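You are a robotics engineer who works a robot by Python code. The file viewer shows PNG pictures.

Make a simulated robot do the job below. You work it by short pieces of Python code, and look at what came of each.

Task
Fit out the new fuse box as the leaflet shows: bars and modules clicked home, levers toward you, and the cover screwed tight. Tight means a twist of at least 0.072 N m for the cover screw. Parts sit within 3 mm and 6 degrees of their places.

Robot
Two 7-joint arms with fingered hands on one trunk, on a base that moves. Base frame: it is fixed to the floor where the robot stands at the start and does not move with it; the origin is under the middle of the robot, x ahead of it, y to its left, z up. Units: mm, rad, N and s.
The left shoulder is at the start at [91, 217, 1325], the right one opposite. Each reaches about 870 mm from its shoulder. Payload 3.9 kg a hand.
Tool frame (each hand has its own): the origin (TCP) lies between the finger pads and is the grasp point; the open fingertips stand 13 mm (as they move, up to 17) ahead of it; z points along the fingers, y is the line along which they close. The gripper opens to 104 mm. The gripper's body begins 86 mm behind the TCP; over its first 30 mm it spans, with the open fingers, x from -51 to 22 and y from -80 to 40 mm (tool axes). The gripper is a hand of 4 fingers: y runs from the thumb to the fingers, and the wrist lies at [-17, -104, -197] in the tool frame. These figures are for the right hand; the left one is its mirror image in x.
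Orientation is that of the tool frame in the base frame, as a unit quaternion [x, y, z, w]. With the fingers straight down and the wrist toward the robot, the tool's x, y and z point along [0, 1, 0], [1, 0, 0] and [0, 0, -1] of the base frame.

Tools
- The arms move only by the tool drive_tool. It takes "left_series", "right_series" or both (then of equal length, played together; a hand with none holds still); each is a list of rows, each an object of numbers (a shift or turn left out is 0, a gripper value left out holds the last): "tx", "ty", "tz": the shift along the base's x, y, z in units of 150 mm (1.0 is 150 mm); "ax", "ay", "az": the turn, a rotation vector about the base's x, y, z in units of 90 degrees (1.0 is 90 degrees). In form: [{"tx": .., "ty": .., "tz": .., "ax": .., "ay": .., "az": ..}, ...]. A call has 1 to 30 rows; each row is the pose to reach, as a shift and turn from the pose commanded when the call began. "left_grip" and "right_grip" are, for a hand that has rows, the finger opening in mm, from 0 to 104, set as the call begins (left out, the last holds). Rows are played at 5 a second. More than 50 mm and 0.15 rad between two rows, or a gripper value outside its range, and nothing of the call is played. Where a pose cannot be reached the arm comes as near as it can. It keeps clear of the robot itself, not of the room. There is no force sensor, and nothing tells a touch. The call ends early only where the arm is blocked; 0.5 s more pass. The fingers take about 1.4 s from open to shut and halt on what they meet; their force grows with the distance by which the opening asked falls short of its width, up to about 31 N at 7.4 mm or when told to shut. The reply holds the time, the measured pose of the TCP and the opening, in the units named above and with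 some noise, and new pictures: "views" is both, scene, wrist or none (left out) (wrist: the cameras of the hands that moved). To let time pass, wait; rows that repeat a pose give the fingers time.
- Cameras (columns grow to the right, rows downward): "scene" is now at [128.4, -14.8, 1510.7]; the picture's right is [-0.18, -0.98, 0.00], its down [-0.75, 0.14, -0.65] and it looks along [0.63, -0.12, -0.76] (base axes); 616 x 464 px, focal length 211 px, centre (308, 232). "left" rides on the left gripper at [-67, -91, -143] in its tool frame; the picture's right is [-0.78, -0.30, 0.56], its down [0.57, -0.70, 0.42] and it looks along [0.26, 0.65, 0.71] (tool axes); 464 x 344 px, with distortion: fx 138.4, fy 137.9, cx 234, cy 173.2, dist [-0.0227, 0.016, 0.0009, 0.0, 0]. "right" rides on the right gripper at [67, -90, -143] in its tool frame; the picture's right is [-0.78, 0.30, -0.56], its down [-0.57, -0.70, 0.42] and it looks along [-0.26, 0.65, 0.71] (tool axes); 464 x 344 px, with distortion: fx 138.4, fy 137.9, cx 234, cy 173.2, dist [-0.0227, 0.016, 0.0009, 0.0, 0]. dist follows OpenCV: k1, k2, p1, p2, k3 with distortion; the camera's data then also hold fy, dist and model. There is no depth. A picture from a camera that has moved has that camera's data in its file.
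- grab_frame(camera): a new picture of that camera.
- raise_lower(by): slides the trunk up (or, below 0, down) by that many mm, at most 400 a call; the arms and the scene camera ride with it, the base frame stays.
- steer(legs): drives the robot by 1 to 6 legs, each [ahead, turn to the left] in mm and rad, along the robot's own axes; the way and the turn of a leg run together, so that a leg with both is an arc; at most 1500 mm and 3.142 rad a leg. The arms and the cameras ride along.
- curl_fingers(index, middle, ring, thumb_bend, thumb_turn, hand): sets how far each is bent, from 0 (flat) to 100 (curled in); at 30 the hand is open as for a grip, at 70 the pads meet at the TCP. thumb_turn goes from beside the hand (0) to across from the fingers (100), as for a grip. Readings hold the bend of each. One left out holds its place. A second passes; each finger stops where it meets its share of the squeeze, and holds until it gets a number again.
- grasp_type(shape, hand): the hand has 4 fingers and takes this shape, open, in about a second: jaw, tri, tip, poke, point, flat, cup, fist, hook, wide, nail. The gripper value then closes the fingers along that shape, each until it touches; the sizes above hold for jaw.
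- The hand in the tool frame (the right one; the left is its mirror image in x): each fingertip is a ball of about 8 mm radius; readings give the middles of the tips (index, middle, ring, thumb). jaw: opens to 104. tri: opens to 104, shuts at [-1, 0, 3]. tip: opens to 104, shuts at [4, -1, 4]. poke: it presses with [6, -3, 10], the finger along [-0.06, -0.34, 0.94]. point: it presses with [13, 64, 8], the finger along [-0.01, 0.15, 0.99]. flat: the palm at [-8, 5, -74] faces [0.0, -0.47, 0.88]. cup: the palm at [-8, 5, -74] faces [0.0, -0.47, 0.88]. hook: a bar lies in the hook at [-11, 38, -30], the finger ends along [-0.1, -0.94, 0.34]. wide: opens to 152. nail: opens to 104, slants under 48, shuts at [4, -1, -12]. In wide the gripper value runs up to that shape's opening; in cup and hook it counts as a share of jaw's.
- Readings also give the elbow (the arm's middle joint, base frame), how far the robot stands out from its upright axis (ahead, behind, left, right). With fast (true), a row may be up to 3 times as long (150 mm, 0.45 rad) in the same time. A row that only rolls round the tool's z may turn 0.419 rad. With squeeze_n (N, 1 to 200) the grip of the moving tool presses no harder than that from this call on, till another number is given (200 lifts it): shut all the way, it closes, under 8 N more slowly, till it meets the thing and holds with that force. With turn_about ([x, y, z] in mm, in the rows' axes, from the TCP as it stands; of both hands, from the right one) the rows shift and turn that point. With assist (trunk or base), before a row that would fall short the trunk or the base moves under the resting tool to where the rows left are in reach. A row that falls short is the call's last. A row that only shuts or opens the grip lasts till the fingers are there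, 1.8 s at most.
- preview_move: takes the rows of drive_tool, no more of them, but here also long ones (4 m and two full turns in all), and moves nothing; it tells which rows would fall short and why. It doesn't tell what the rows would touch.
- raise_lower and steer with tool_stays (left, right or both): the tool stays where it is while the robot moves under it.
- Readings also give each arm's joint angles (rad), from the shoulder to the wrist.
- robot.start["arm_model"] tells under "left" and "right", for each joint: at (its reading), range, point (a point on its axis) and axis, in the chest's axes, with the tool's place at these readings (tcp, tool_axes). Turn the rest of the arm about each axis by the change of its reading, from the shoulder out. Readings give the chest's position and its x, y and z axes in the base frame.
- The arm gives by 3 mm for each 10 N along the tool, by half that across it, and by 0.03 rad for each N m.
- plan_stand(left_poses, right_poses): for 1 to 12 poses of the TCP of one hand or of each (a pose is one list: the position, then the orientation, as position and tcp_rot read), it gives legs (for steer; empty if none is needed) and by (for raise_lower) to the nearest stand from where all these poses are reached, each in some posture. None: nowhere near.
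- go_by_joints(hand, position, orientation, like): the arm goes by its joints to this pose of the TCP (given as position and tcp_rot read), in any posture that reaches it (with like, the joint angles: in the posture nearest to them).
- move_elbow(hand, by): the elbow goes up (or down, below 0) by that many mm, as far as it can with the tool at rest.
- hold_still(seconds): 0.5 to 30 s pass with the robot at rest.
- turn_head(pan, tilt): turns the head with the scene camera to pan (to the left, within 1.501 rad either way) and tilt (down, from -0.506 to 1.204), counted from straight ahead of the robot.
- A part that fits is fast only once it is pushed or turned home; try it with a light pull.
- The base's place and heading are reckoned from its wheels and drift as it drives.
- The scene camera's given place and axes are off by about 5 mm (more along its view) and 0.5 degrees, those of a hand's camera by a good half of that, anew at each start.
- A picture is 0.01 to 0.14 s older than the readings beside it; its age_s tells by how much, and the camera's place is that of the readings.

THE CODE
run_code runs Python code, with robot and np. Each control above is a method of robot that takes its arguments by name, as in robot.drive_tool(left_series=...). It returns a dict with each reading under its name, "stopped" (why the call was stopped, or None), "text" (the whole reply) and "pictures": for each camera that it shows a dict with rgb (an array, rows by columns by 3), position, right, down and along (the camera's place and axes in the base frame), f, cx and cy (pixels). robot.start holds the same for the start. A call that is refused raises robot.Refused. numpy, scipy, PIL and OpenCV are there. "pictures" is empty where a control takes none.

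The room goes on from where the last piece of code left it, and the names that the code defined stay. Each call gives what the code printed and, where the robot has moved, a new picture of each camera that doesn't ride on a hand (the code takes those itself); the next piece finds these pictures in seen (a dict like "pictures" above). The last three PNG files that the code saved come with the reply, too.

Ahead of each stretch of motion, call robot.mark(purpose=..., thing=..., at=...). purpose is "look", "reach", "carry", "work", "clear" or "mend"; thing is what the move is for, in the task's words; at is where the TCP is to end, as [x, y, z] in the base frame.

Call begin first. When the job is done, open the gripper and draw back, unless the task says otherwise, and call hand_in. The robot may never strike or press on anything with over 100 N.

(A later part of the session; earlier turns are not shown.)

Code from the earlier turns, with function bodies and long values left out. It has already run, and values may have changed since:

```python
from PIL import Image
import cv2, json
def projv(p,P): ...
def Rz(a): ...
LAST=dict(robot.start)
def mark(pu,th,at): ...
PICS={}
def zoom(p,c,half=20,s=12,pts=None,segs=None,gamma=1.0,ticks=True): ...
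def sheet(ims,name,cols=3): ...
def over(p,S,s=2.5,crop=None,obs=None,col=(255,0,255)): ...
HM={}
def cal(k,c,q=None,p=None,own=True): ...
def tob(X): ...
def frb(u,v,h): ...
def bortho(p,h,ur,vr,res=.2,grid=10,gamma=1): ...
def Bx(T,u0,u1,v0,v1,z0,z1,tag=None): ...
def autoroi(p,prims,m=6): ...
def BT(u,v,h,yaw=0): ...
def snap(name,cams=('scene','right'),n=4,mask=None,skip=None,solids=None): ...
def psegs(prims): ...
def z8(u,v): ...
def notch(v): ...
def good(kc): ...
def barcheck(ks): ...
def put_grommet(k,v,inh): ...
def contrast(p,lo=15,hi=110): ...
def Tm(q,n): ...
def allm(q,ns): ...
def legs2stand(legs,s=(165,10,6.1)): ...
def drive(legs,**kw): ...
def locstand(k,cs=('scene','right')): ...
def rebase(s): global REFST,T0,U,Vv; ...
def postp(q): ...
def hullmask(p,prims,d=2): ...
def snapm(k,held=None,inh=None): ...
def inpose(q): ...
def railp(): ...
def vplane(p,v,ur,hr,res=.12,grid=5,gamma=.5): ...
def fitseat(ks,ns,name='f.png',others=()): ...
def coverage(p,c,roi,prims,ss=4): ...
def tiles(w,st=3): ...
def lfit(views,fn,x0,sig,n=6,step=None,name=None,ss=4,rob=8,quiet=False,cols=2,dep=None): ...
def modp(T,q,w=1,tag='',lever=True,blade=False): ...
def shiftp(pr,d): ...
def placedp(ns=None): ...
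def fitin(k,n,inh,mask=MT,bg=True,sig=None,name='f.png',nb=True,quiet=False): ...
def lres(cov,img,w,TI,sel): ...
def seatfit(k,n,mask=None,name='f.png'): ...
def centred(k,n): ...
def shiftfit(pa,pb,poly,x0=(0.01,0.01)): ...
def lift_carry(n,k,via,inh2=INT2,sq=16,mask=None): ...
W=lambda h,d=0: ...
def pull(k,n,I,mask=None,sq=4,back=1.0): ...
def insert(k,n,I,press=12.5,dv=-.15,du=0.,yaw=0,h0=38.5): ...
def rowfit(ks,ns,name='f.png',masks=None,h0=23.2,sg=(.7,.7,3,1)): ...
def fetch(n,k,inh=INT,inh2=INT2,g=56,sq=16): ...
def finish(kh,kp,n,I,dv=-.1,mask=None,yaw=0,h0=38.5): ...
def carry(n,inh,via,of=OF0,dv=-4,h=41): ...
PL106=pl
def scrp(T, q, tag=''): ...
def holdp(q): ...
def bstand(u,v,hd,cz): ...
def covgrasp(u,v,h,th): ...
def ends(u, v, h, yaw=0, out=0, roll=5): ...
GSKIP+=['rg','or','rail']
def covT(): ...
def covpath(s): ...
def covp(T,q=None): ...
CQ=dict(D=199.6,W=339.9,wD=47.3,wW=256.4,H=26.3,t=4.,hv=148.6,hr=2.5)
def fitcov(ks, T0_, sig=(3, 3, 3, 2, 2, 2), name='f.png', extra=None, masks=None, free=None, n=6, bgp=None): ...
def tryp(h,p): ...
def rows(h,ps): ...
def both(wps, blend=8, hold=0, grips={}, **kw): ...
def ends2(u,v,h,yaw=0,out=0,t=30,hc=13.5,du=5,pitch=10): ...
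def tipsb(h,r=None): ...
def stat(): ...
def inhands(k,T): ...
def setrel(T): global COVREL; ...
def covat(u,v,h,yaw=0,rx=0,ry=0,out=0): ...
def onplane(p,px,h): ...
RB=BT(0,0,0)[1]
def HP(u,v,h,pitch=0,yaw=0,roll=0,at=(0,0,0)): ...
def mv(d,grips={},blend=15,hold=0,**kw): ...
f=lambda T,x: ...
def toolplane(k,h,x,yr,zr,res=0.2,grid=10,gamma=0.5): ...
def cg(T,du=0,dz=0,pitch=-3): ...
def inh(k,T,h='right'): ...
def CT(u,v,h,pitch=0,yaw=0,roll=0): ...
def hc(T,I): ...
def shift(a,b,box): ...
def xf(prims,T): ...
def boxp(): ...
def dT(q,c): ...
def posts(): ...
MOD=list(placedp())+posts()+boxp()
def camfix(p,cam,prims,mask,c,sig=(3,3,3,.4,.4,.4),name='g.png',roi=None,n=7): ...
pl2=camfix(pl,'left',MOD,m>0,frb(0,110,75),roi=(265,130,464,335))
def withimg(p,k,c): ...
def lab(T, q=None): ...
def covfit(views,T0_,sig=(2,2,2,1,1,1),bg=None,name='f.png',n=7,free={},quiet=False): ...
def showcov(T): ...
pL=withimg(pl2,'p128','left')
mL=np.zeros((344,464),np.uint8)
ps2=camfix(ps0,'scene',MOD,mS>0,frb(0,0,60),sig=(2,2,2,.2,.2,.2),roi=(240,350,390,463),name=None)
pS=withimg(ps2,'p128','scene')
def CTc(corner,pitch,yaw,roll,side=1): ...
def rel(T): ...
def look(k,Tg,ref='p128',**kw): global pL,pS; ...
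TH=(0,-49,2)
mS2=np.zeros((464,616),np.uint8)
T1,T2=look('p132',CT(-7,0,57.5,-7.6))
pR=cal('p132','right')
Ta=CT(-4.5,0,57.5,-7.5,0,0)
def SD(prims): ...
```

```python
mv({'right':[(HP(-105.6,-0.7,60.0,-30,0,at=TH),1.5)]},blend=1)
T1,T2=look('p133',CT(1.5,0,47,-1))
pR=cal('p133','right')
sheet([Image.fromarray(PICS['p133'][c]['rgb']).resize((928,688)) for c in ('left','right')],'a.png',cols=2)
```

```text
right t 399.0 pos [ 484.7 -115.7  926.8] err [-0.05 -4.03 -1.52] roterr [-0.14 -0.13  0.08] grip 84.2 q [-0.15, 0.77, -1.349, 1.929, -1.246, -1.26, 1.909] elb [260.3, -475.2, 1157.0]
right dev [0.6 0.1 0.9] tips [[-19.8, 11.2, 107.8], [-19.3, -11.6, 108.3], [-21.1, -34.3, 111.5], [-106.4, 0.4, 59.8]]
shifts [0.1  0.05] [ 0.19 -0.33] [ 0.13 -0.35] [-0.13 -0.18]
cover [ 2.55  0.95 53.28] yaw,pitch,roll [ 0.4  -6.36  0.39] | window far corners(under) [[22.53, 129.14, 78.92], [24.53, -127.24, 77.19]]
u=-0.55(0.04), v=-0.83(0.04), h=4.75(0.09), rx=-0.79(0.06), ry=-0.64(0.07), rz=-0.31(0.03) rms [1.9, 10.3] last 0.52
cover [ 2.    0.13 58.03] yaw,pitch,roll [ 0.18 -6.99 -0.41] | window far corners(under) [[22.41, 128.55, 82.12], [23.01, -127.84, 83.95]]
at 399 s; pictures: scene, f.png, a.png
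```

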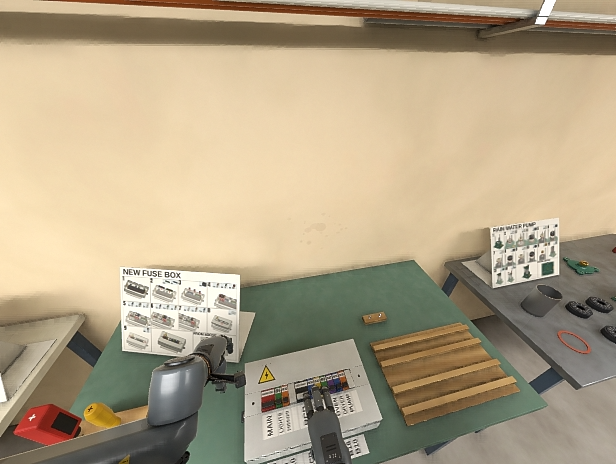

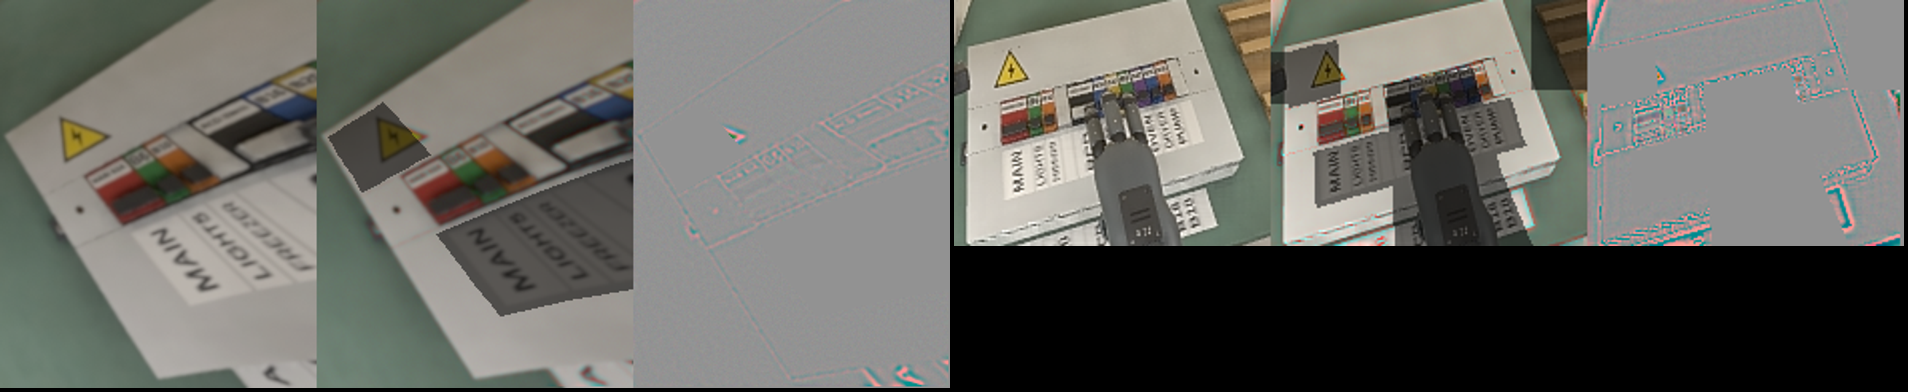

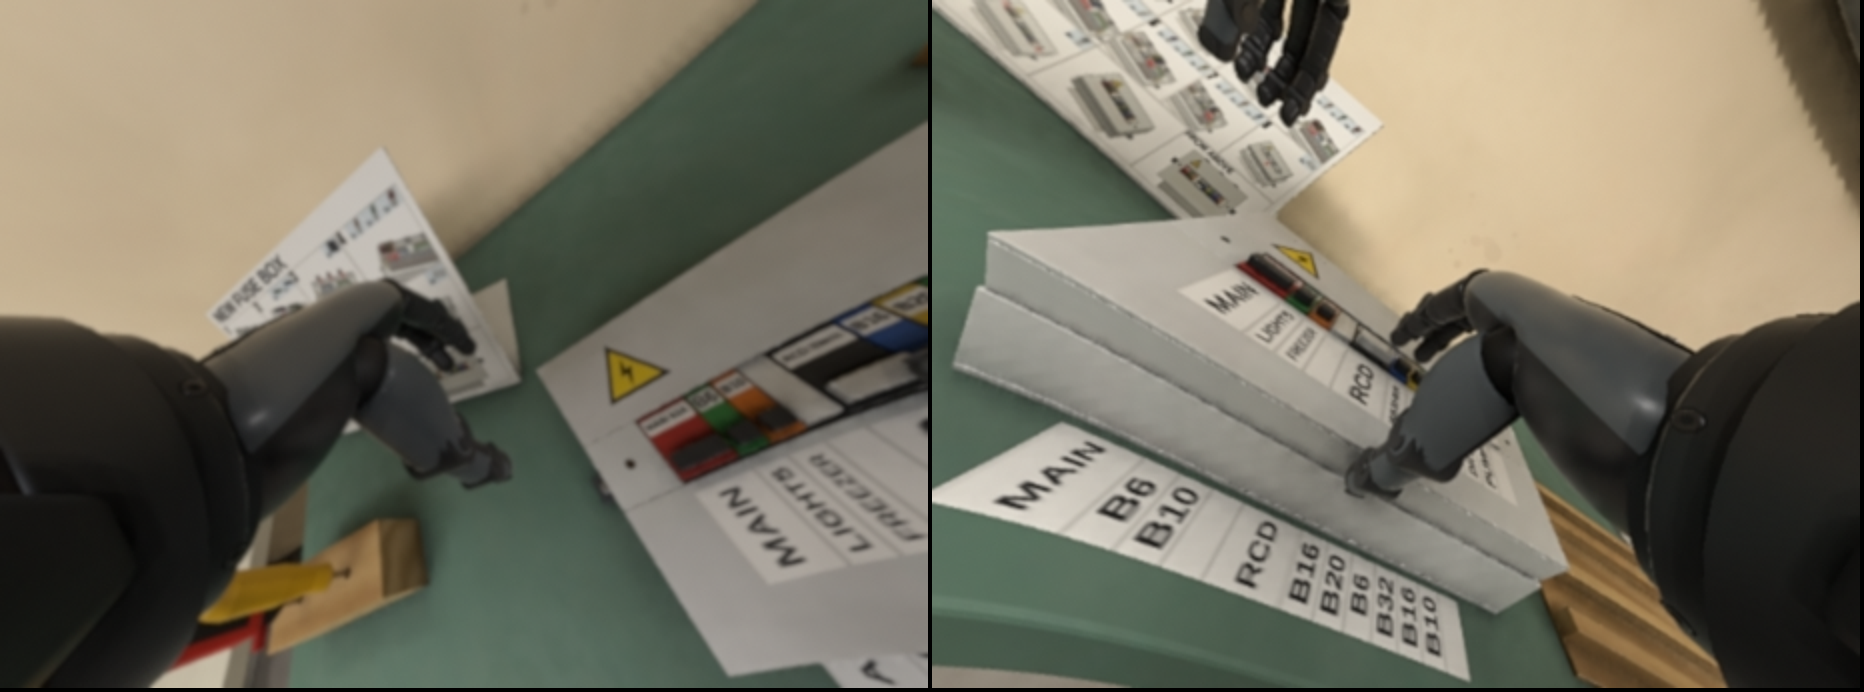

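```python
mv({'right':[(HP(-104.2,-0.9,60.0,-30,0,at=TH),0.8)]},blend=1)
snap('p134',cams=('scene','right','left'),skip=GSKIP+['cov','win'])
sheet([Image.fromarray(PICS['p134'][c]['rgb']).resize((928,688)) for c in ('left','right')],'a.png',cols=2)
```

```text
right t 399.6 pos [ 484.7 -115.8  927. ] err [-1.47 -4.08 -1.32] roterr [-0.14 -0.13  0.08] grip 84.3 q [-0.15, 0.77, -1.347, 1.929, -1.246, -1.26, 1.908] elb [260.3, -475.2, 1157.0]
right dev [-0.8  0.2  1.1] tips [[-19.8, 11.1, 108.0], [-19.3, -11.7, 108.5], [-21.1, -34.4, 111.7], [-106.4, 0.3, 60.0]]
at 400 s; pictures: scene, a.png
```

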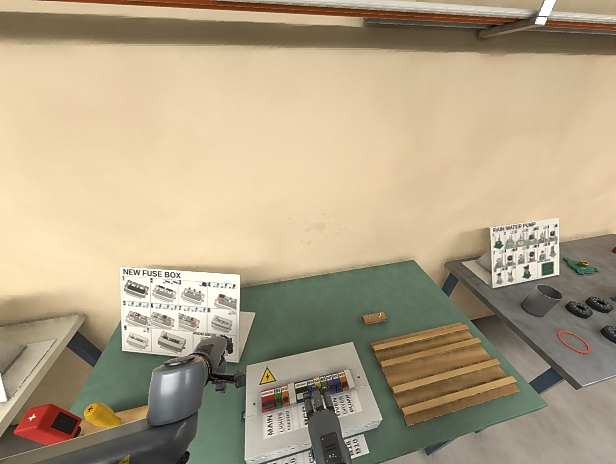

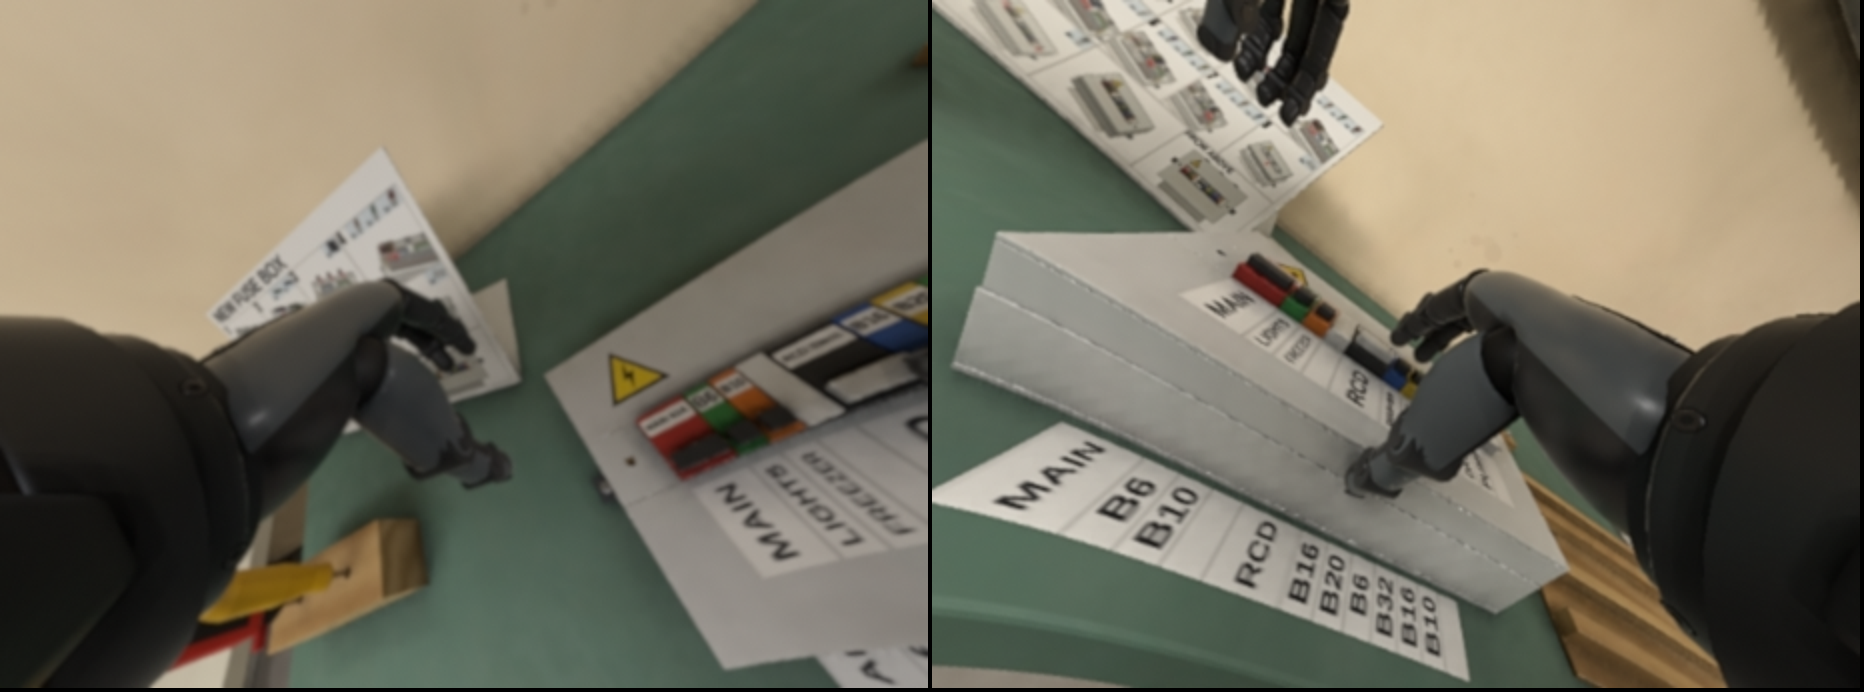

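```python
def look2(k,Tg,**kw):
    global pL,pS
    a=PICS['p126']['left']['rgb'];b=PICS[k]['left']['rgb']
    sh=(shift(a,b,(120,70,235,135))[0]+shift(a,b,(130,250,225,330))[0])/2
    pL=withimg(pl2,k,'left'); pL['cx']=pL['cx']+sh[0]; pL['cy']=pL['cy']+sh[1]
    a=PICS['p127']['scene']['rgb'];b=PICS[k]['scene']['rgb']
    sh=(shift(a,b,(120,262,190,330))[0]+shift(a,b,(480,212,570,300))[0])/2
    pS=withimg(ps2,k,'scene'); pS['cx']=pS['cx']+sh[0]; pS['cy']=pS['cy']+sh[1]
look2('p134',None)
Tg=CT(1.5,0,45.2,0)
T1=covfit([(pL,'left',mL,(265,100,464,344))],Tg,sig=(2,2,.3,.1,.2,.5),bg=MOD,name=None,n=5)
T2=covfit([(pS,'scene',mS2,(238,340,396,463))],Tg,sig=(2,2,.3,.1,.2,.5),bg=MOD,name=None,n=5)
pR=cal('p134','right')
T3=covfit([(pR,'right',HM['right'],None)],Tg,bg=MOD,name=None)
sheet([bortho(pL,71.5,(-35,35),(115,180),res=0.1),bortho(pS,71.5,(-35,35),(-180,-115),res=0.1),zoom(pR,(50,140),half=40,s=8,ticks=False),zoom(pR,(295,280),half=40,s=8,ticks=False)],'a.png',cols=2)
```

```text
u=0.43(0.11), v=0.27(0.11), h=0.23(0.19), rx=0.02(0.09), ry=-0.04(0.15), rz=0.32(0.07) rms [2.0] last 0.03
cover [ 1.93  0.27 45.43] yaw,pitch,roll [ 0.32 -0.04  0.02] | window far corners(under) [[24.8, 128.59, 67.8], [26.23, -127.8, 67.69]]
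u=-0.91(0.06), v=-1.03(0.04), h=1.75(0.09), rx=-0.20(0.06), ry=-0.20(0.07), rz=-0.16(0.03) rms [9.6] last 0.13
cover [ 0.59 -1.03 46.95] yaw,pitch,roll [-0.16 -0.2  -0.2 ] | window far corners(under) [[24.47, 127.18, 68.89], [23.76, -129.22, 69.76]]
u=-0.09(0.10), v=-1.01(0.12), h=0.32(0.08), rx=-0.05(0.05), ry=-0.56(0.06), rz=-0.01(0.06) rms [8.1] last 0.05
cover [ 1.41 -1.01 45.52] yaw,pitch,roll [-0.01 -0.56 -0.05] | window far corners(under) [[24.81, 127.21, 67.94], [24.77, -129.19, 68.15]]
at 400 s; pictures: a.png
```

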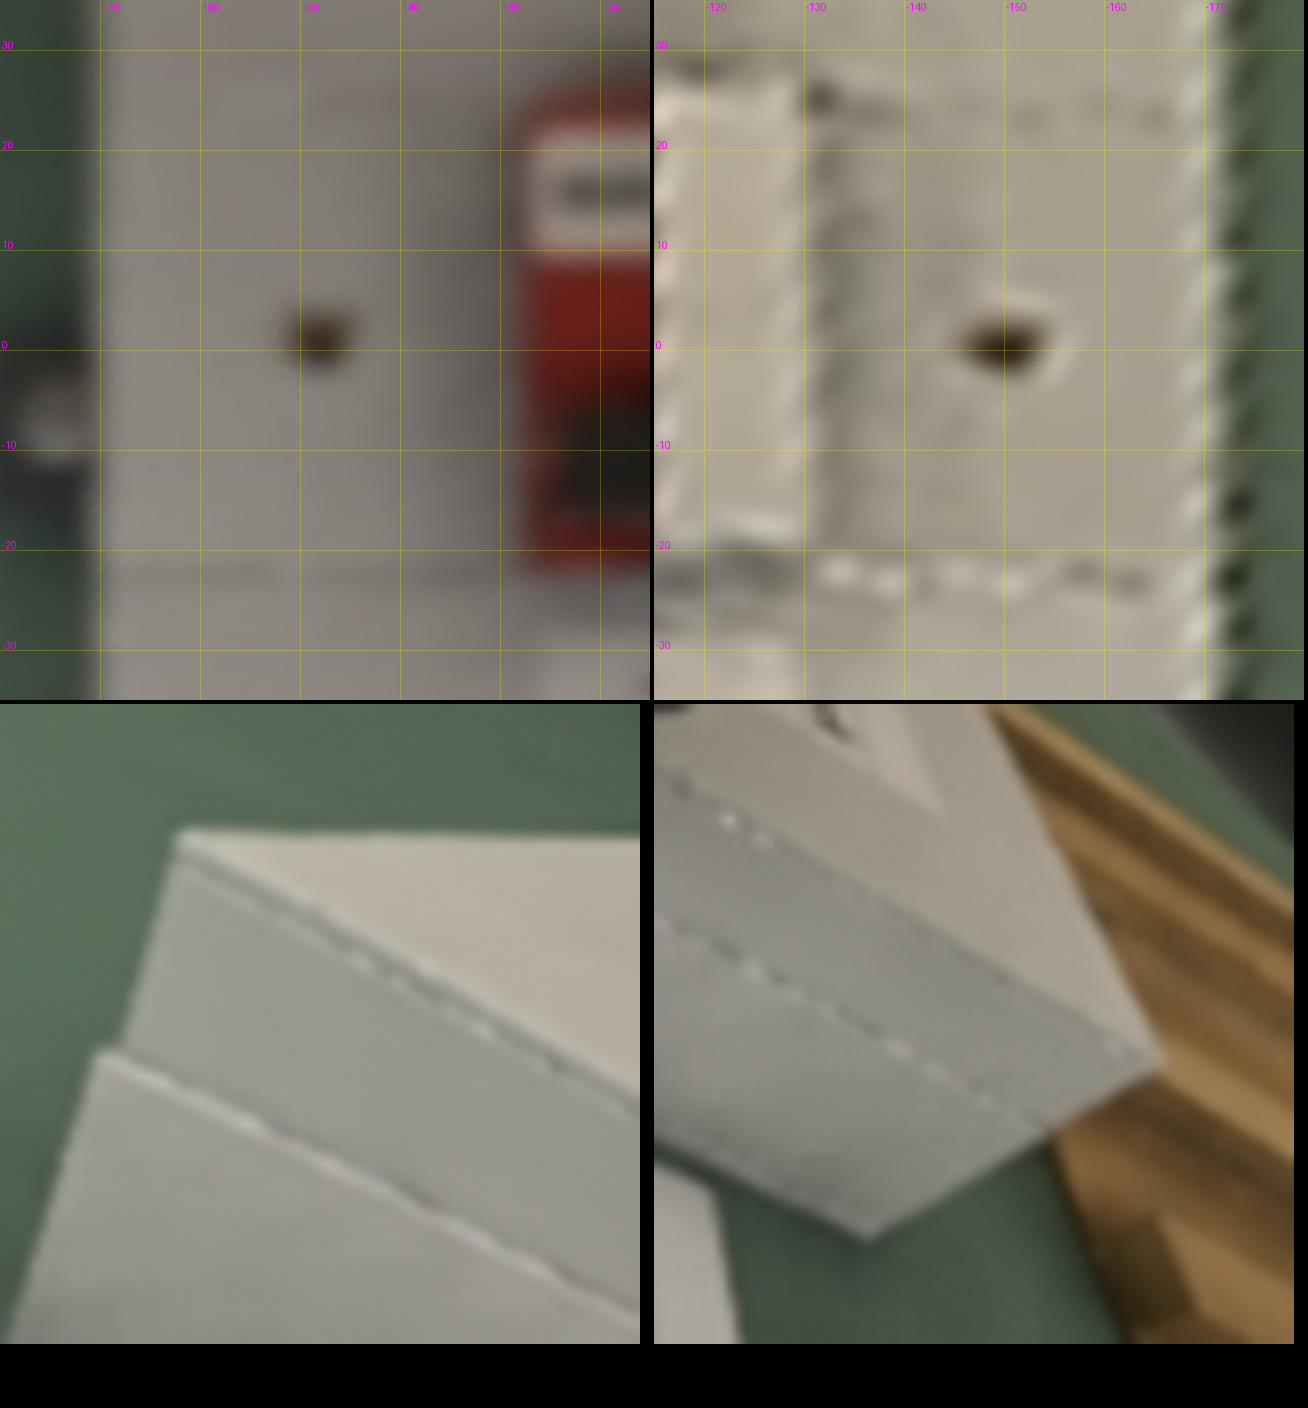

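```python
def relfit(views,T0_,c=None,name='g.png',n=7,free={},sig6=(2,2,2,.4,.4,.4),extra=[]):
    c=frb(0,0,60) if c is None else c
    x0=dict(CQ); sg={'du':1.5,'dv':1.5,'da':0.5}; x0.update(du=0.,dv=0.,da=0.); sg.update(free)
    V=[]
    for i,(p,cam,mk,roi) in enumerate(views):
        for k,s in zip(('u','v','h','rx','ry','rz'),sig6): x0[k+str(i)]=0.; sg[k+str(i)]=s
        mk=mk.astype(np.uint8).copy()
        for P in lab(T0_)+[np.array([frb(u,v,0) for u,v in [(-101,150),(-101,-150),(-175,-150),(-175,150)]])]:
            X=np.concatenate([np.linspace(P[j],P[(j+1)%4],8) for j in range(4)]); cv2.fillPoly(mk,[np.round(projv(p,X)).astype(np.int32)],1)
        hm=hullmask(p,list(covp(T0_))+boxp()+[Bx(BT(0,0,0),-100,100,-170,170,0,71)],d=3); mk[hm==0]=1
        V.append((p,cam,mk>0,roi or autoroi(p,list(covp(T0_))+boxp())))
    def fn(q,i):
        T=(T0_[0]+RB@np.array([q['du'],q['dv'],0]),Rz(q['da'])@T0_[1])
        return xf(list(covp(T,q))+MOD+extra,dT({k:q[k+str(i)] for k in ('u','v','h','rx','ry','rz')},c))
    q=lfit(V,fn,x0,sg,n=n,name=name); q=q[0] if isinstance(q,tuple) else q
    T=(T0_[0]+RB@np.array([q['du'],q['dv'],0]),Rz(q['da'])@T0_[1])
    print('holes',[tob(T[0]+T[1]@np.array([0,s*148.6,26.3])).round(2).tolist() for s in (1,-1)]); return T,q
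CQ['D']=200.0;CQ['W']=340.2
T3,q=relfit([(pR,'right',HM['right'],None)],CT(1,-0.5,45.2,0))
T4,q=relfit([(pS,'scene',mS2,(238,340,396,463))],CT(1,-0.5,45.2,0),name='f.png',sig6=(1,1,1,.1,.1,.1))
```

```text
du=-1.08(0.11), dv=-0.98(0.09), da=0.28(0.06), u0=1.55(0.07), v0=0.17(0.08), h0=0.26(0.08), rx0=0.04(0.04), ry0=-0.40(0.06), rz0=-0.15(0.04) rms [2.2] last 0.02
holes [[-0.8, 147.11, 71.5], [0.64, -150.08, 71.5]]
du=-0.39(0.06), dv=-0.48(0.07), da=-0.02(0.03), u0=-0.09(0.04), v0=-0.04(0.06), h0=1.50(0.08), rx0=-0.14(0.04), ry0=-0.13(0.04), rz0=-0.13(0.03) rms [7.0] last 0.03
holes [[0.65, 147.62, 71.5], [0.57, -149.58, 71.5]]
at 400 s; pictures: g.png, f.png
```

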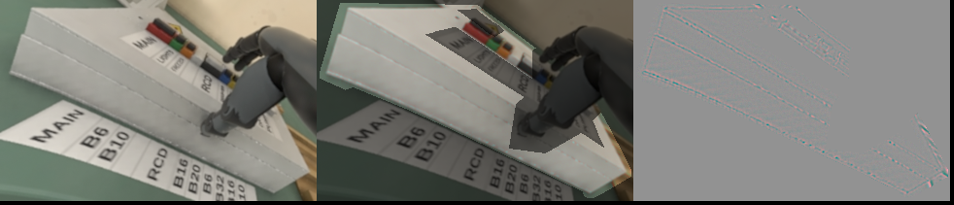

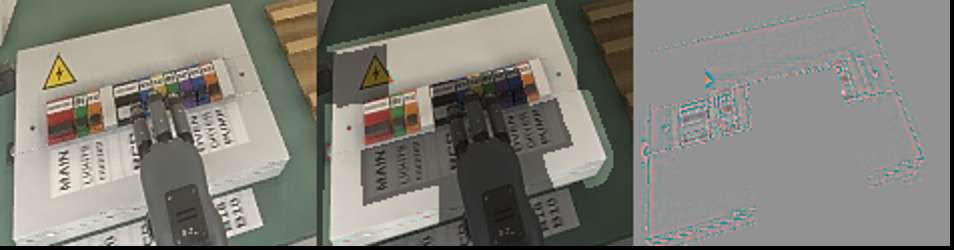

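```python
ks=['p124','p128','p131','p134']
avg=np.mean([PICS[k]['scene']['rgb'].astype(float) for k in ('p108',)],0)
ims=[zoom(PICS['p124']['scene'],(80,425),half=70,s=6,ticks=False),zoom(PICS['p116']['scene'],(70,425),half=60,s=7,ticks=False),zoom(PICS['p124']['left'],(145,45),half=60,s=7,ticks=False,gamma=0.7),zoom(PICS['p134']['left'],(150,292),half=65,s=6,ticks=False,gamma=0.7)]
sheet(ims,'a.png',cols=2)
ims=[Image.fromarray(PICS[k][c]['rgb']).resize((924,690)) for k,c in (('p45','scene'),('p46','right'),('p2','left'),('p6','left'))]
sheet(ims,'b.png',cols=2)
print(robot.start['arm_model']['left'])
```

```text
{'at': [1.57708, 0.7936, -1.17653, 1.4577, -1.98374, 1.36432, -2.1211], 'range': [[-1.15192, 2.96706], [-0.40143, 2.56563], [-2.56563, 2.56563], [0.03491, 2.51327], [-2.86234, 2.86234], [-2.00713, 2.00713], [-3.00197, 3.00197]], 'point': [[69.8, 153.6, 0.1], [90.3, 217.0, 19.8], [166.7, 256.2, 32.4], [357.9, 320.9, 65.7], [440.5, 246.3, 85.5], [521.8, 20.7, 87.5], [554.9, 20.6, 43.6]], 'axis': [[0.0001, -0.9554, -0.2954], [-0.0065, -0.2954, 0.9553], [-0.8806, -0.451, -0.1455], [0.1881, -0.0508, -0.9808], [-0.5317, 0.8344, -0.1452], [0.681, 0.523, 0.5126], [-0.602, 0.0011, 0.7985]], 'slides': [False, False, False, False, False, False, False], 'tcp': [626.3, 3.6, -109.0], 'tool_axes': [[0.0006, 1.0, -0.001], [1.0, -0.0006, 0.0002], [0.0002, -0.001, -1.0]]}
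at 400 s; pictures: a.png, b.png
```

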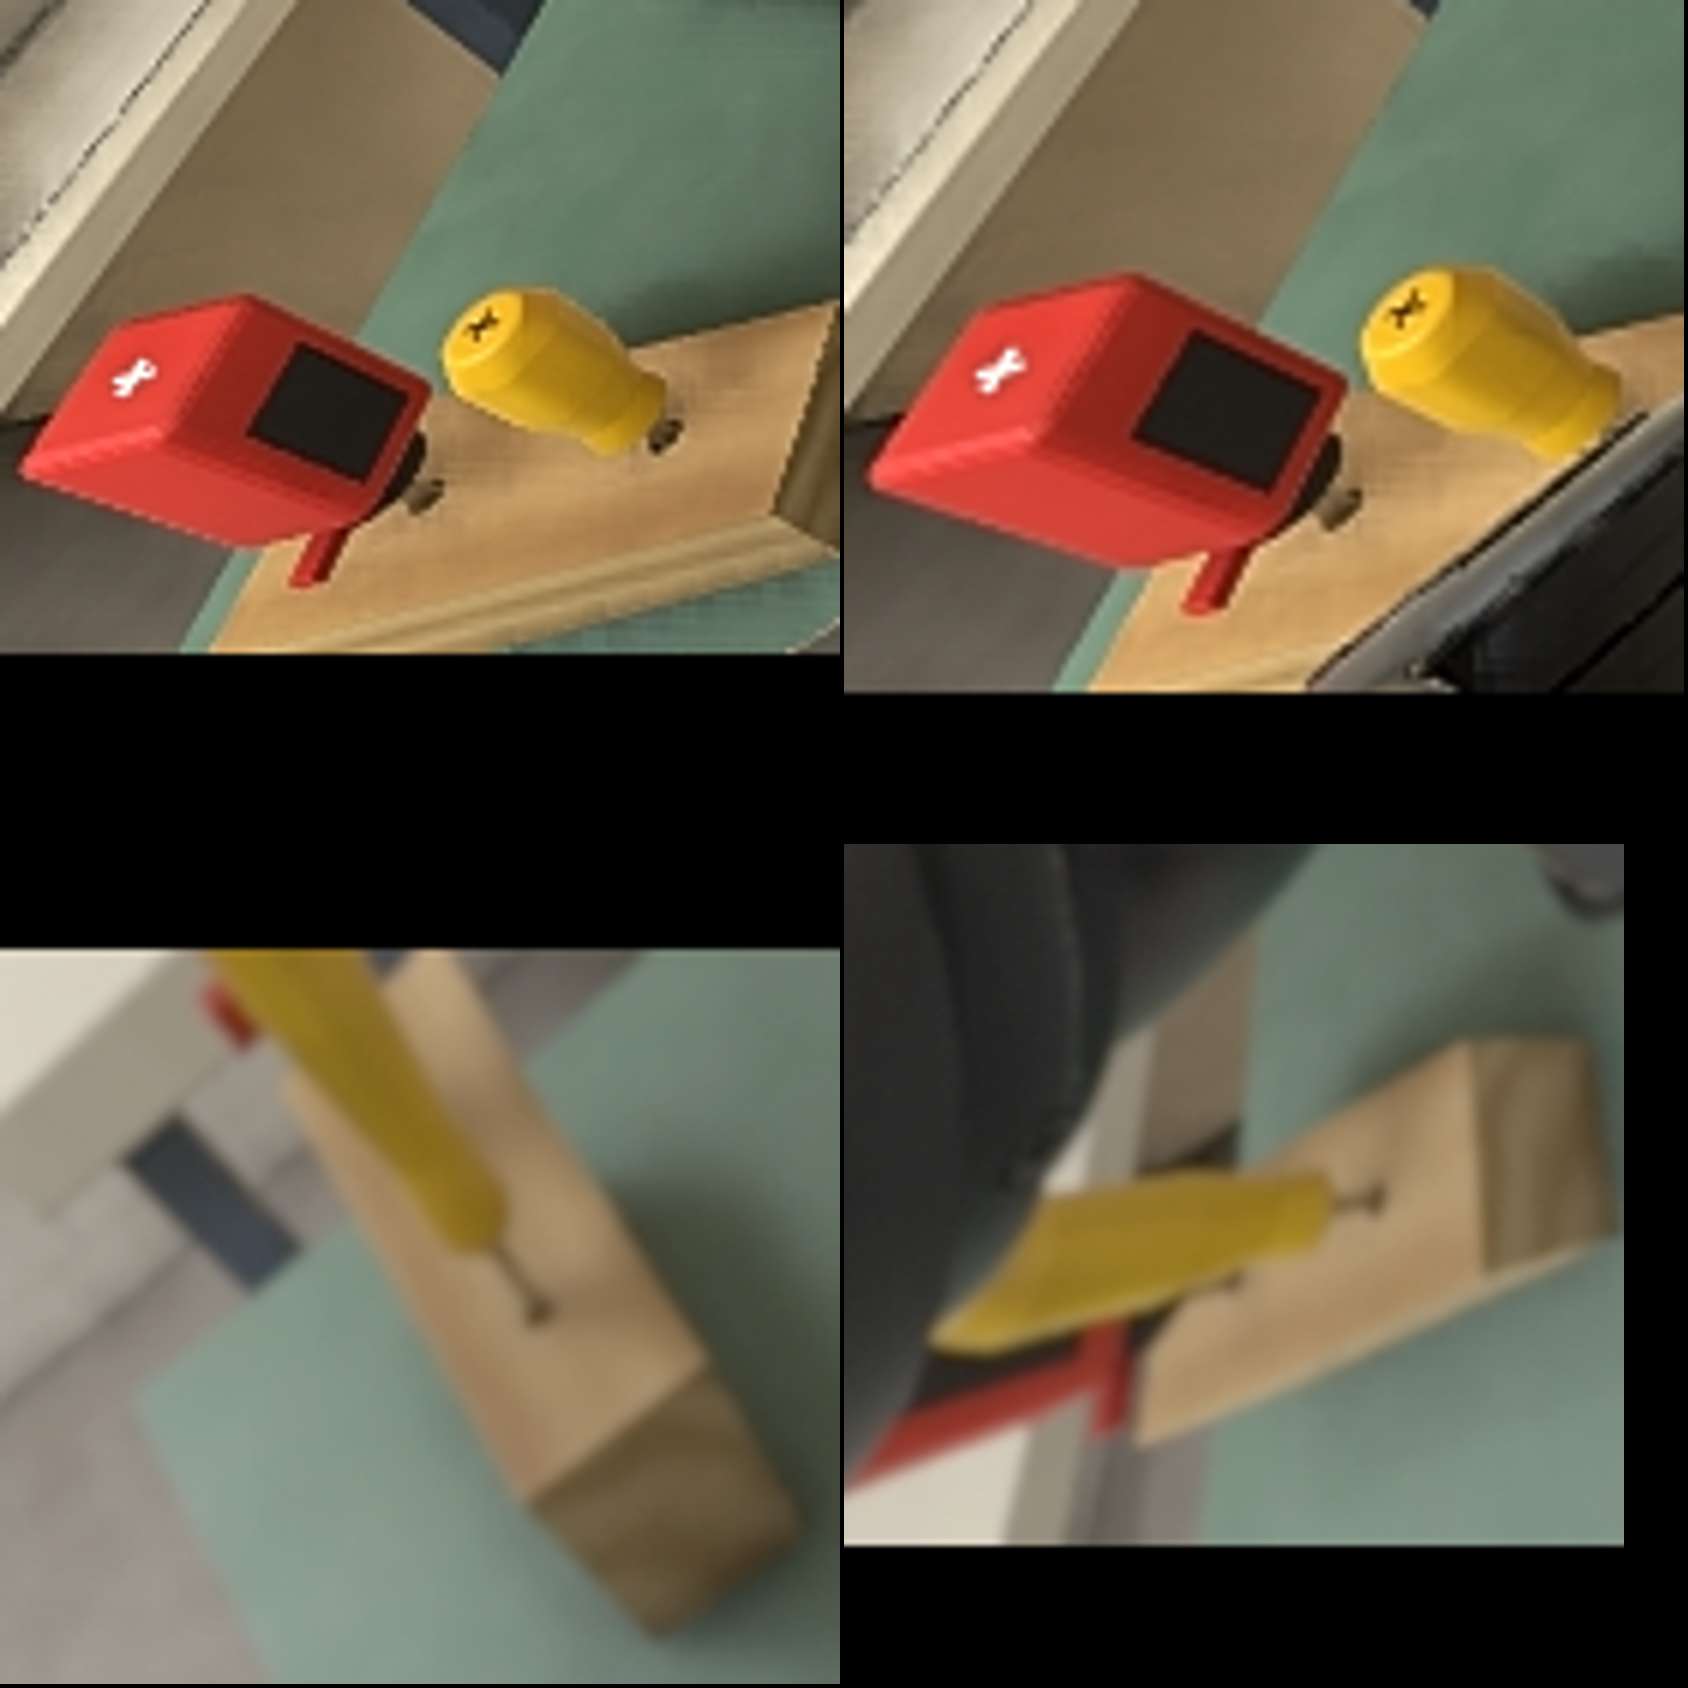

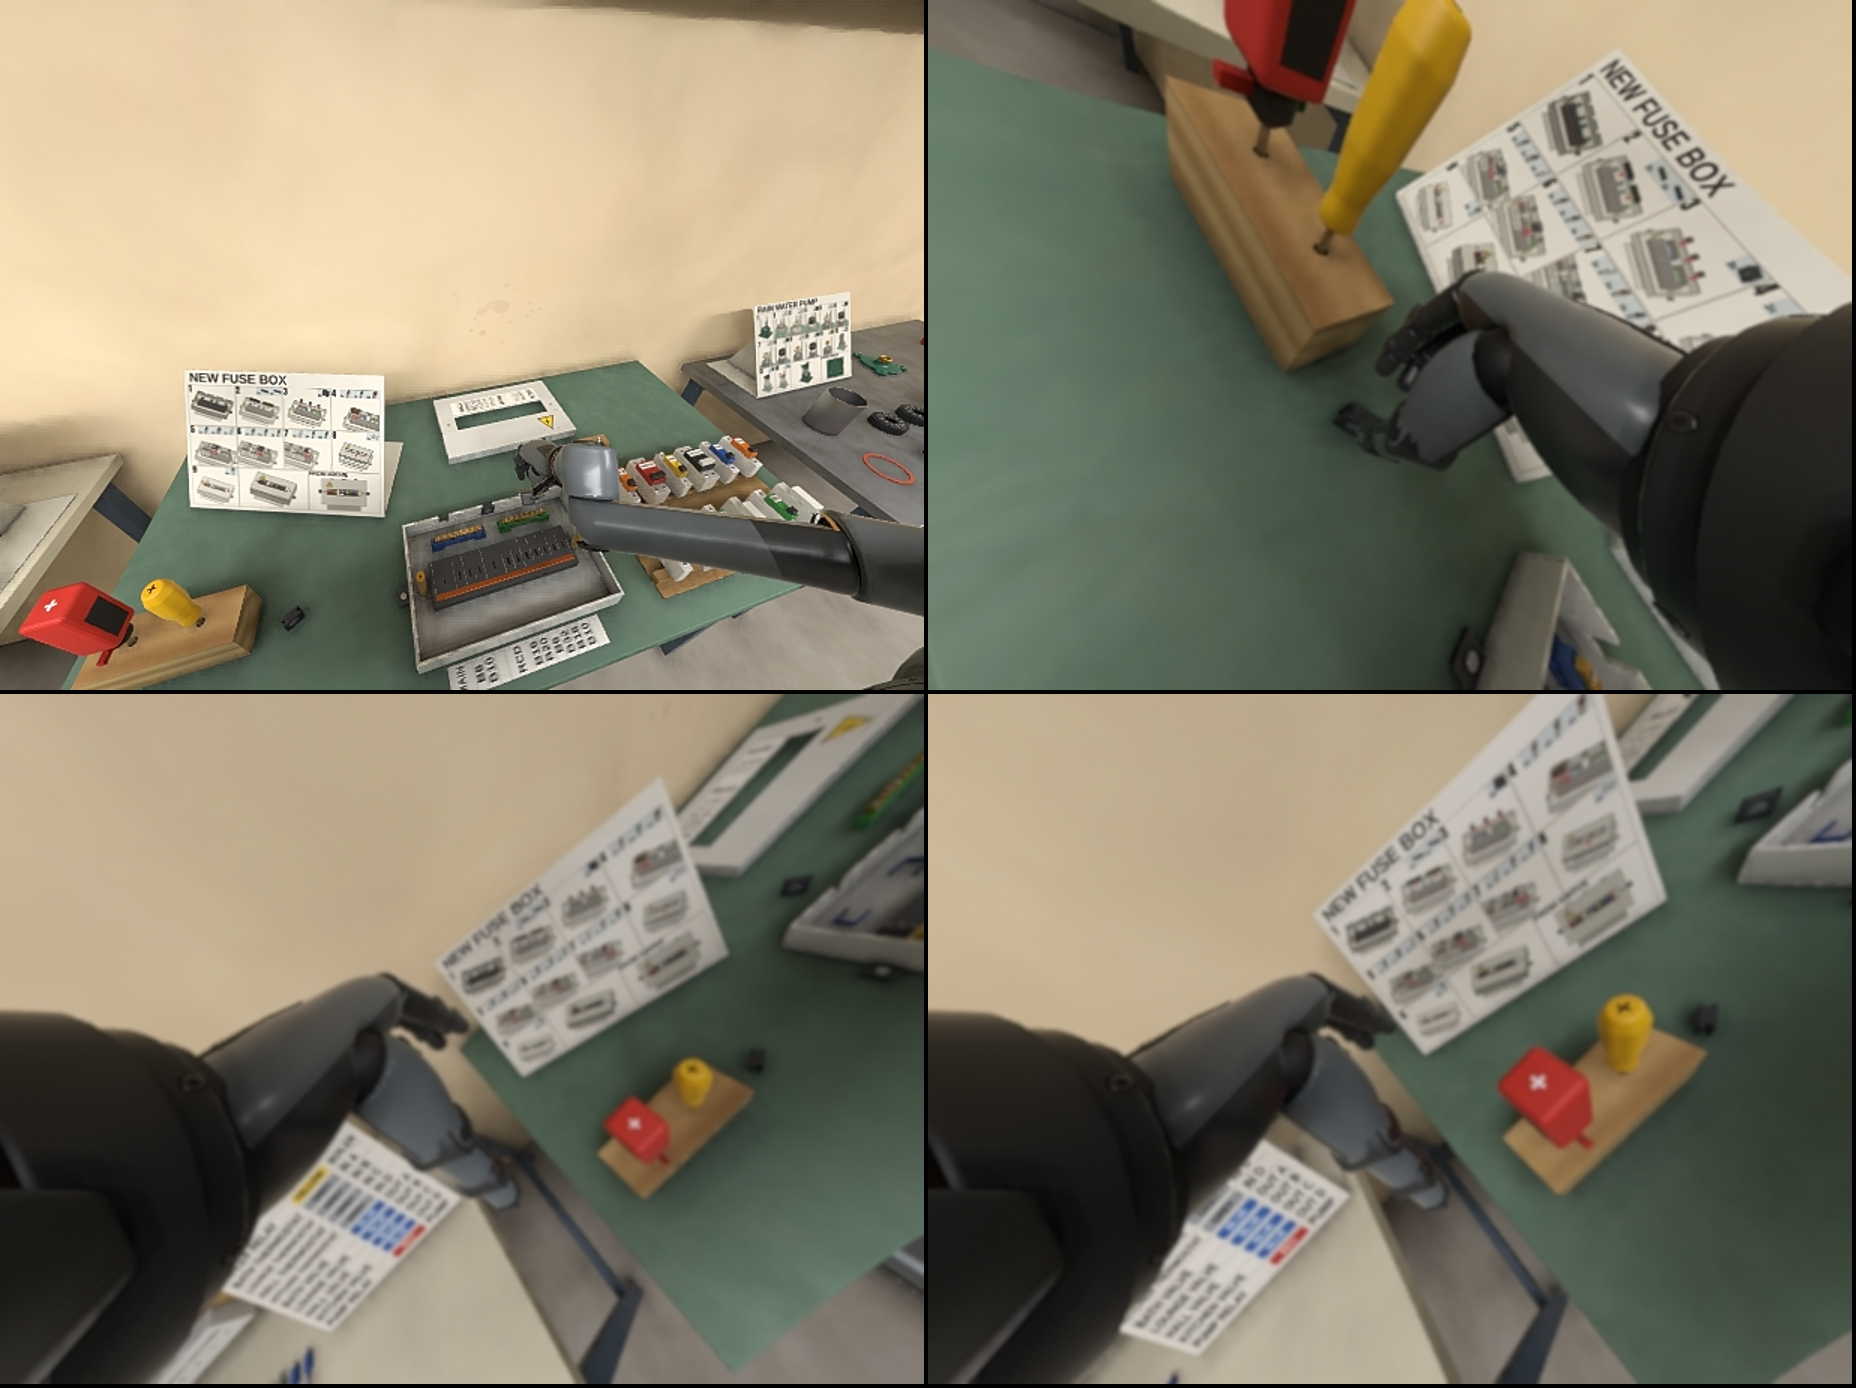

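```python
for k in PICS:
    r=PICS[k].get('read')
    if r and r.get('right_shape') in('tip','nail','tri'): print(k,r['right_shape'],r['right_grip_width'],r['right_bend'],r['right_fingertips'])
print(robot.start['arm_model']['right'])
print(type(PL106))
```

```text
, 100.0, 57.0, 100.0] [[8.5, 27.3, 4.3], [-11.0, 27.1, 4.4], [-30.4, -3.9, -65.2], [-0.9, -27.5, 3.2]]
p56 tri 39.1 [54.0, 53.0, 100.0, 55.0, 100.0] [[8.9, 29.5, 4.1], [-11.1, 29.3, 5.7], [-30.4, -5.8, -62.2], [0.3, -28.7, 3.0]]
p57 tip 52.6 [50.0, 93.0, 95.0, 50.0, 100.0] [[9.8, 33.0, 3.9], [-10.2, -4.0, -45.0], [-30.2, -6.7, -55.3], [-0.2, -36.1, 2.3]]
p58 tip 56.0 [49.0, 93.0, 95.0, 48.0, 100.0] [[10.0, 35.0, 3.5], [-10.2, -4.0, -45.0], [-30.2, -6.7, -55.3], [-0.1, -37.1, 2.7]]
p59 tip 37.7 [56.0, 100.0, 100.0, 57.0, 100.0] [[9.1, 24.2, 4.1], [-11.3, -2.4, -56.3], [-30.3, -4.1, -64.4], [-0.2, -29.2, 3.4]]
p60 tip 37.6 [56.0, 100.0, 100.0, 57.0, 100.0] [[9.1, 24.2, 4.1], [-11.3, -1.7, -57.6], [-30.3, -4.1, -64.4], [-0.2, -29.2, 3.4]]
p61 tip 39.3 [55.0, 98.0, 100.0, 54.0, 100.0] [[9.1, 27.0, 5.4], [-10.8, -3.3, -54.2], [-30.9, -5.0, -61.4], [0.5, -30.5, 3.3]]
p62 tip 57.2 [49.0, 93.0, 95.0, 48.0, 100.0] [[9.5, 34.9, 3.9], [-11.1, -4.1, -45.8], [-29.7, -7.1, -54.5], [-0.7, -37.0, 2.9]]
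p63 tip 37.7 [57.0, 100.0, 100.0, 57.0, 100.0] [[8.6, 24.9, 3.3], [-10.7, -2.9, -57.2], [-30.2, -5.0, -64.4], [-1.4, -29.6, 2.6]]
p64 tip 40.7 [55.0, 98.0, 100.0, 54.0, 100.0] [[9.4, 26.7, 4.7], [-11.4, -2.9, -53.9], [-30.0, -5.9, -60.6], [0.4, -30.5, 3.3]]
p65 tip 57.7 [49.0, 93.0, 95.0, 48.0, 100.0] [[10.2, 34.7, 5.0], [-11.0, -3.9, -45.6], [-29.7, -6.6, -53.6], [-0.1, -36.6, 2.5]]
p66 tip 35.4 [59.0, 100.0, 100.0, 54.0, 99.0] [[9.1, 22.0, 4.3], [-11.4, -3.3, -57.2], [-30.2, -4.0, -64.7], [1.3, -33.0, 3.8]]
p67 tip 35.0 [59.0, 100.0, 100.0, 54.0, 100.0] [[9.1, 22.0, 4.3], [-11.4, -3.3, -57.2], [-30.2, -4.0, -64.7], [0.1, -33.7, 3.0]]
p68 tip 35.0 [59.0, 100.0, 100.0, 54.0, 100.0] [[9.1, 22.0, 4.3], [-11.4, -3.3, -57.2], [-30.2, -4.0, -64.7], [0.1, -33.7, 3.0]]
p69 tip 34.9 [59.0, 100.0, 100.0, 54.0, 100.0] [[9.1, 22.0, 4.3], [-11.4, -3.3, -57.2], [-30.2, -4.0, -64.7], [0.1, -33.7, 3.0]]
p70 tip 35.3 [59.0, 100.0, 100.0, 57.0, 100.0] [[9.1, 22.0, 4.3], [-11.4, -3.3, -57.2], [-30.2, -4.0, -64.7], [-1.2, -33.1, 3.0]]
p71 tip 35.3 [59.0, 100.0, 100.0, 57.0, 100.0] [[9.1, 22.0, 4.3], [-11.4, -3.3, -57.2], [-30.2, -4.0, -64.7], [-1.2, -33.1, 3.0]]
p72 tip 35.9 [59.0, 100.0, 100.0, 56.0, 100.0] [[9.3, 21.2, 4.4], [-11.4, -3.3, -57.2], [-30.2, -4.0, -64.7], [-0.9, -32.5, 1.6]]
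p73 tip 36.3 [59.0, 99.0, 100.0, 54.0, 100.0] [[9.3, 21.2, 4.4], [-10.5, -2.6, -55.2], [-30.4, -4.6, -63.6], [-1.1, -32.0, 2.5]]
p74 tip 55.9 [50.0, 93.0, 95.0, 48.0, 100.0] [[10.1, 33.7, 3.7], [-10.9, -2.8, -45.9], [-30.1, -7.6, -53.9], [0.2, -36.1, 3.0]]
p75 tip 37.8 [56.0, 100.0, 100.0, 59.0, 100.0] [[9.1, 26.2, 4.1], [-10.8, -2.1, -56.9], [-29.9, -4.2, -64.5], [-0.2, -29.1, 2.9]]
p76 tip 38.2 [54.0, 100.0, 100.0, 54.0, 100.0] [[8.7, 26.8, 4.9], [-11.0, -1.8, -55.3], [-30.0, -4.6, -63.3], [-0.4, -29.4, 3.6]]
p77 tip 57.1 [49.0, 93.0, 95.0, 48.0, 100.0] [[11.0, 35.0, 3.8], [-11.6, -2.7, -46.0], [-30.1, -7.4, -53.6], [0.1, -36.5, 2.5]]
p78 tip 38.1 [55.0, 100.0, 100.0, 57.0, 100.0] [[9.5, 27.4, 4.2], [-11.2, -1.9, -57.1], [-29.7, -4.7, -64.3], [-0.8, -27.1, 2.8]]
p79 tip 40.4 [54.0, 99.0, 100.0, 56.0, 100.0] [[9.0, 29.6, 3.6], [-10.9, -2.6, -54.6], [-30.2, -4.6, -61.9], [1.1, -28.9, 2.5]]
p80 tip 57.8 [49.0, 93.0, 95.0, 47.0, 100.0] [[10.0, 35.2, 5.2], [-10.5, -4.0, -46.4], [-30.5, -7.1, -54.7], [0.6, -37.1, 2.7]]
p81 tip 38.6 [57.0, 100.0, 100.0, 56.0, 100.0] [[8.9, 25.0, 3.6], [-11.4, -3.4, -57.2], [-29.9, -5.5, -63.5], [-0.1, -29.9, 3.6]]
p82 tip 37.8 [55.0, 99.0, 100.0, 54.0, 100.0] [[8.9, 26.1, 4.8], [-11.0, -3.0, -54.7], [-30.0, -5.1, -62.9], [0.7, -31.1, 2.3]]
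p83 tip 58.5 [48.0, 93.0, 95.0, 47.0, 100.0] [[10.1, 35.2, 4.8], [-10.6, -4.4, -45.5], [-30.5, -7.2, -54.4], [-0.1, -37.2, 3.2]]
p84 tip 35.7 [57.0, 100.0, 100.0, 57.0, 100.0] [[8.7, 24.9, 4.6], [-11.6, -2.6, -57.7], [-30.3, -4.6, -64.6], [0.8, -29.4, 2.9]]
p85 tip 36.9 [55.0, 100.0, 100.0, 54.0, 100.0] [[9.4, 26.0, 4.7], [-9.6, -3.2, -55.1], [-29.8, -5.1, -62.5], [0.9, -31.8, 2.1]]
p86 tip 56.0 [49.0, 93.0, 95.0, 49.0, 100.0] [[10.3, 35.4, 3.8], [-11.2, -2.8, -46.4], [-30.7, -7.4, -54.3], [0.3, -37.3, 1.4]]
p87 tip 37.9 [56.0, 100.0, 100.0, 56.0, 100.0] [[9.1, 25.7, 3.6], [-10.9, -2.4, -57.2], [-30.5, -3.7, -63.5], [0.2, -28.5, 2.7]]
p88 tip 39.1 [55.0, 99.0, 100.0, 54.0, 100.0] [[9.8, 26.1, 4.3], [-10.8, -3.0, -55.0], [-30.1, -4.4, -63.0], [-0.5, -30.0, 2.9]]
p89 tip 37.8 [56.0, 100.0, 100.0, 56.0, 100.0] [[8.8, 24.8, 4.4], [-11.2, -2.0, -58.5], [-30.3, -4.8, -63.7], [-0.6, -28.9, 2.9]]
p90 tip 37.9 [55.0, 99.0, 100.0, 55.0, 100.0] [[8.8, 26.9, 4.9], [-10.8, -2.9, -53.6], [-29.0, -5.9, -62.3], [1.0, -30.2, 3.2]]
p91 tip 58.4 [49.0, 93.0, 95.0, 47.0, 100.0] [[9.6, 34.6, 6.1], [-11.0, -3.1, -45.3], [-30.0, -6.8, -53.4], [-0.6, -37.3, 3.0]]
p92 tip 39.0 [56.0, 100.0, 100.0, 56.0, 100.0] [[8.9, 25.8, 3.8], [-11.3, -2.4, -57.4], [-29.9, -4.3, -65.4], [-0.1, -27.3, 3.2]]
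p93 tip 41.6 [55.0, 99.0, 100.0, 54.0, 100.0] [[8.5, 27.1, 4.3], [-11.6, -2.9, -55.0], [-30.2, -5.9, -62.5], [-1.7, -28.4, 2.9]]
p94 tip 38.6 [55.0, 100.0, 100.0, 56.0, 100.0] [[8.5, 27.1, 4.3], [-11.4, -3.5, -57.3], [-29.8, -5.1, -64.1], [-1.9, -28.6, 3.2]]
p95a tip 38.0 [56.0, 100.0, 100.0, 56.0, 100.0] [[9.7, 26.1, 3.9], [-11.4, -3.5, -57.3], [-29.8, -5.1, -64.1], [-1.7, -27.6, 2.5]]
p95 tip 40.2 [54.0, 99.0, 100.0, 55.0, 100.0] [[8.7, 28.5, 4.0], [-11.3, -3.1, -54.8], [-30.2, -4.8, -61.5], [-1.0, -28.9, 2.4]]
p96 tip 37.7 [55.0, 100.0, 100.0, 56.0, 100.0] [[8.5, 26.9, 4.0], [-11.3, -3.0, -56.8], [-30.1, -5.2, -63.6], [-2.5, -26.9, 3.6]]
p97 tip 38.2 [56.0, 100.0, 100.0, 56.0, 100.0] [[9.1, 26.7, 4.0], [-11.3, -3.0, -56.8], [-30.1, -5.2, -63.6], [-4.5, -28.4, 2.0]]
p98 tip 40.2 [55.0, 99.0, 100.0, 54.0, 100.0] [[9.2, 27.6, 4.1], [-10.9, -3.3, -53.8], [-30.1, -5.6, -61.9], [-3.3, -29.0, 2.2]]
p99 tip 40.7 [55.0, 98.0, 99.0, 55.0, 100.0] [[9.2, 27.6, 4.1], [-10.6, -3.0, -52.3], [-30.3, -6.3, -59.7], [-1.5, -29.0, 3.0]]
p100 tip 56.0 [49.0, 93.0, 95.0, 49.0, 100.0] [[9.3, 35.0, 4.3], [-11.0, -2.5, -46.0], [-29.8, -6.6, -54.8], [0.2, -36.7, 3.2]]
p101 tip 38.5 [56.0, 100.0, 100.0, 57.0, 100.0] [[9.6, 26.3, 4.3], [-11.0, -1.9, -57.2], [-29.5, -3.8, -63.8], [-0.5, -29.1, 2.3]]
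p102a tip 39.4 [56.0, 100.0, 100.0, 55.0, 100.0] [[9.6, 26.3, 4.3], [-11.0, -1.9, -57.2], [-29.5, -3.8, -63.8], [-1.5, -28.2, 2.0]]
p102 tip 41.1 [54.0, 97.0, 99.0, 54.0, 100.0] [[8.4, 27.5, 4.4], [-10.5, -3.2, -52.6], [-30.2, -6.5, -59.5], [-0.8, -29.3, 3.1]]
p103 tip 57.1 [49.0, 93.0, 95.0, 48.0, 100.0] [[9.8, 35.5, 4.8], [-10.5, -3.4, -45.8], [-30.1, -6.9, -53.5], [-0.1, -37.5, 3.0]]
p104 tip 37.6 [57.0, 100.0, 100.0, 57.0, 100.0] [[9.2, 25.2, 4.2], [-11.2, -2.2, -57.0], [-29.2, -5.4, -64.0], [0.1, -30.2, 2.8]]
p105a tip 38.1 [58.0, 100.0, 100.0, 55.0, 100.0] [[9.3, 23.8, 3.9], [-11.2, -2.2, -57.0], [-29.2, -5.4, -64.0], [-0.8, -30.1, 1.1]]
p105 tip 39.1 [55.0, 97.0, 99.0, 54.0, 100.0] [[9.4, 25.7, 4.1], [-11.5, -3.2, -52.1], [-30.1, -5.8, -60.3], [-1.9, -31.5, 2.4]]
p106 tip 38.8 [56.0, 97.0, 99.0, 54.0, 100.0] [[9.3, 26.1, 3.8], [-11.4, -2.7, -50.9], [-29.8, -6.9, -59.4], [-1.9, -31.5, 2.4]]
p107 tip 58.7 [48.0, 93.0, 95.0, 47.0, 100.0] [[9.6, 35.0, 5.1], [-11.2, -3.6, -46.4], [-30.1, -6.1, -55.0], [0.6, -36.7, 3.5]]
{'at': [-0.00105, 0.23283, 0.69988, 2.50996, 0.62448, -2.0101, -0.20455], 'range': [[-1.15192, 2.96706], [-0.40143, 2.56563], [-2.56563, 2.56563], [0.03491, 2.51327], [-2.86234, 2.86234], [-2.00713, 2.00713], [-3.00197, 3.00197]], 'point': [[69.8, -153.4, 0.1], [69.8, -222.9, 0.1], [69.7, -243.0, -84.3], [92.3, -308.4, -276.9], [160.0, -347.6, -195.2], [254.8, -450.5, -0.5], [287.9, -450.4, -44.4]], 'axis': [[-0.0001, -0.9553, 0.2956], [-1.0, 0.0003, 0.0008], [-0.0008, -0.2308, -0.973], [-0.6443, -0.744, 0.177], [0.4522, -0.184, 0.8727], [-0.162, -0.9792, -0.1224], [0.6015, 0.0004, -0.7989]], 'slides': [False, False, False, False, False, False, False], 'tcp': [359.2, -433.6, -197.1], 'tool_axes': [[-0.0002, 1.0, 0.0003], [1.0, 0.0002, -0.0004], [-0.0004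, 0.0003, -1.0]]}
<class 'dict'>
at 400 s; pictures: none, as the robot has not moved
```

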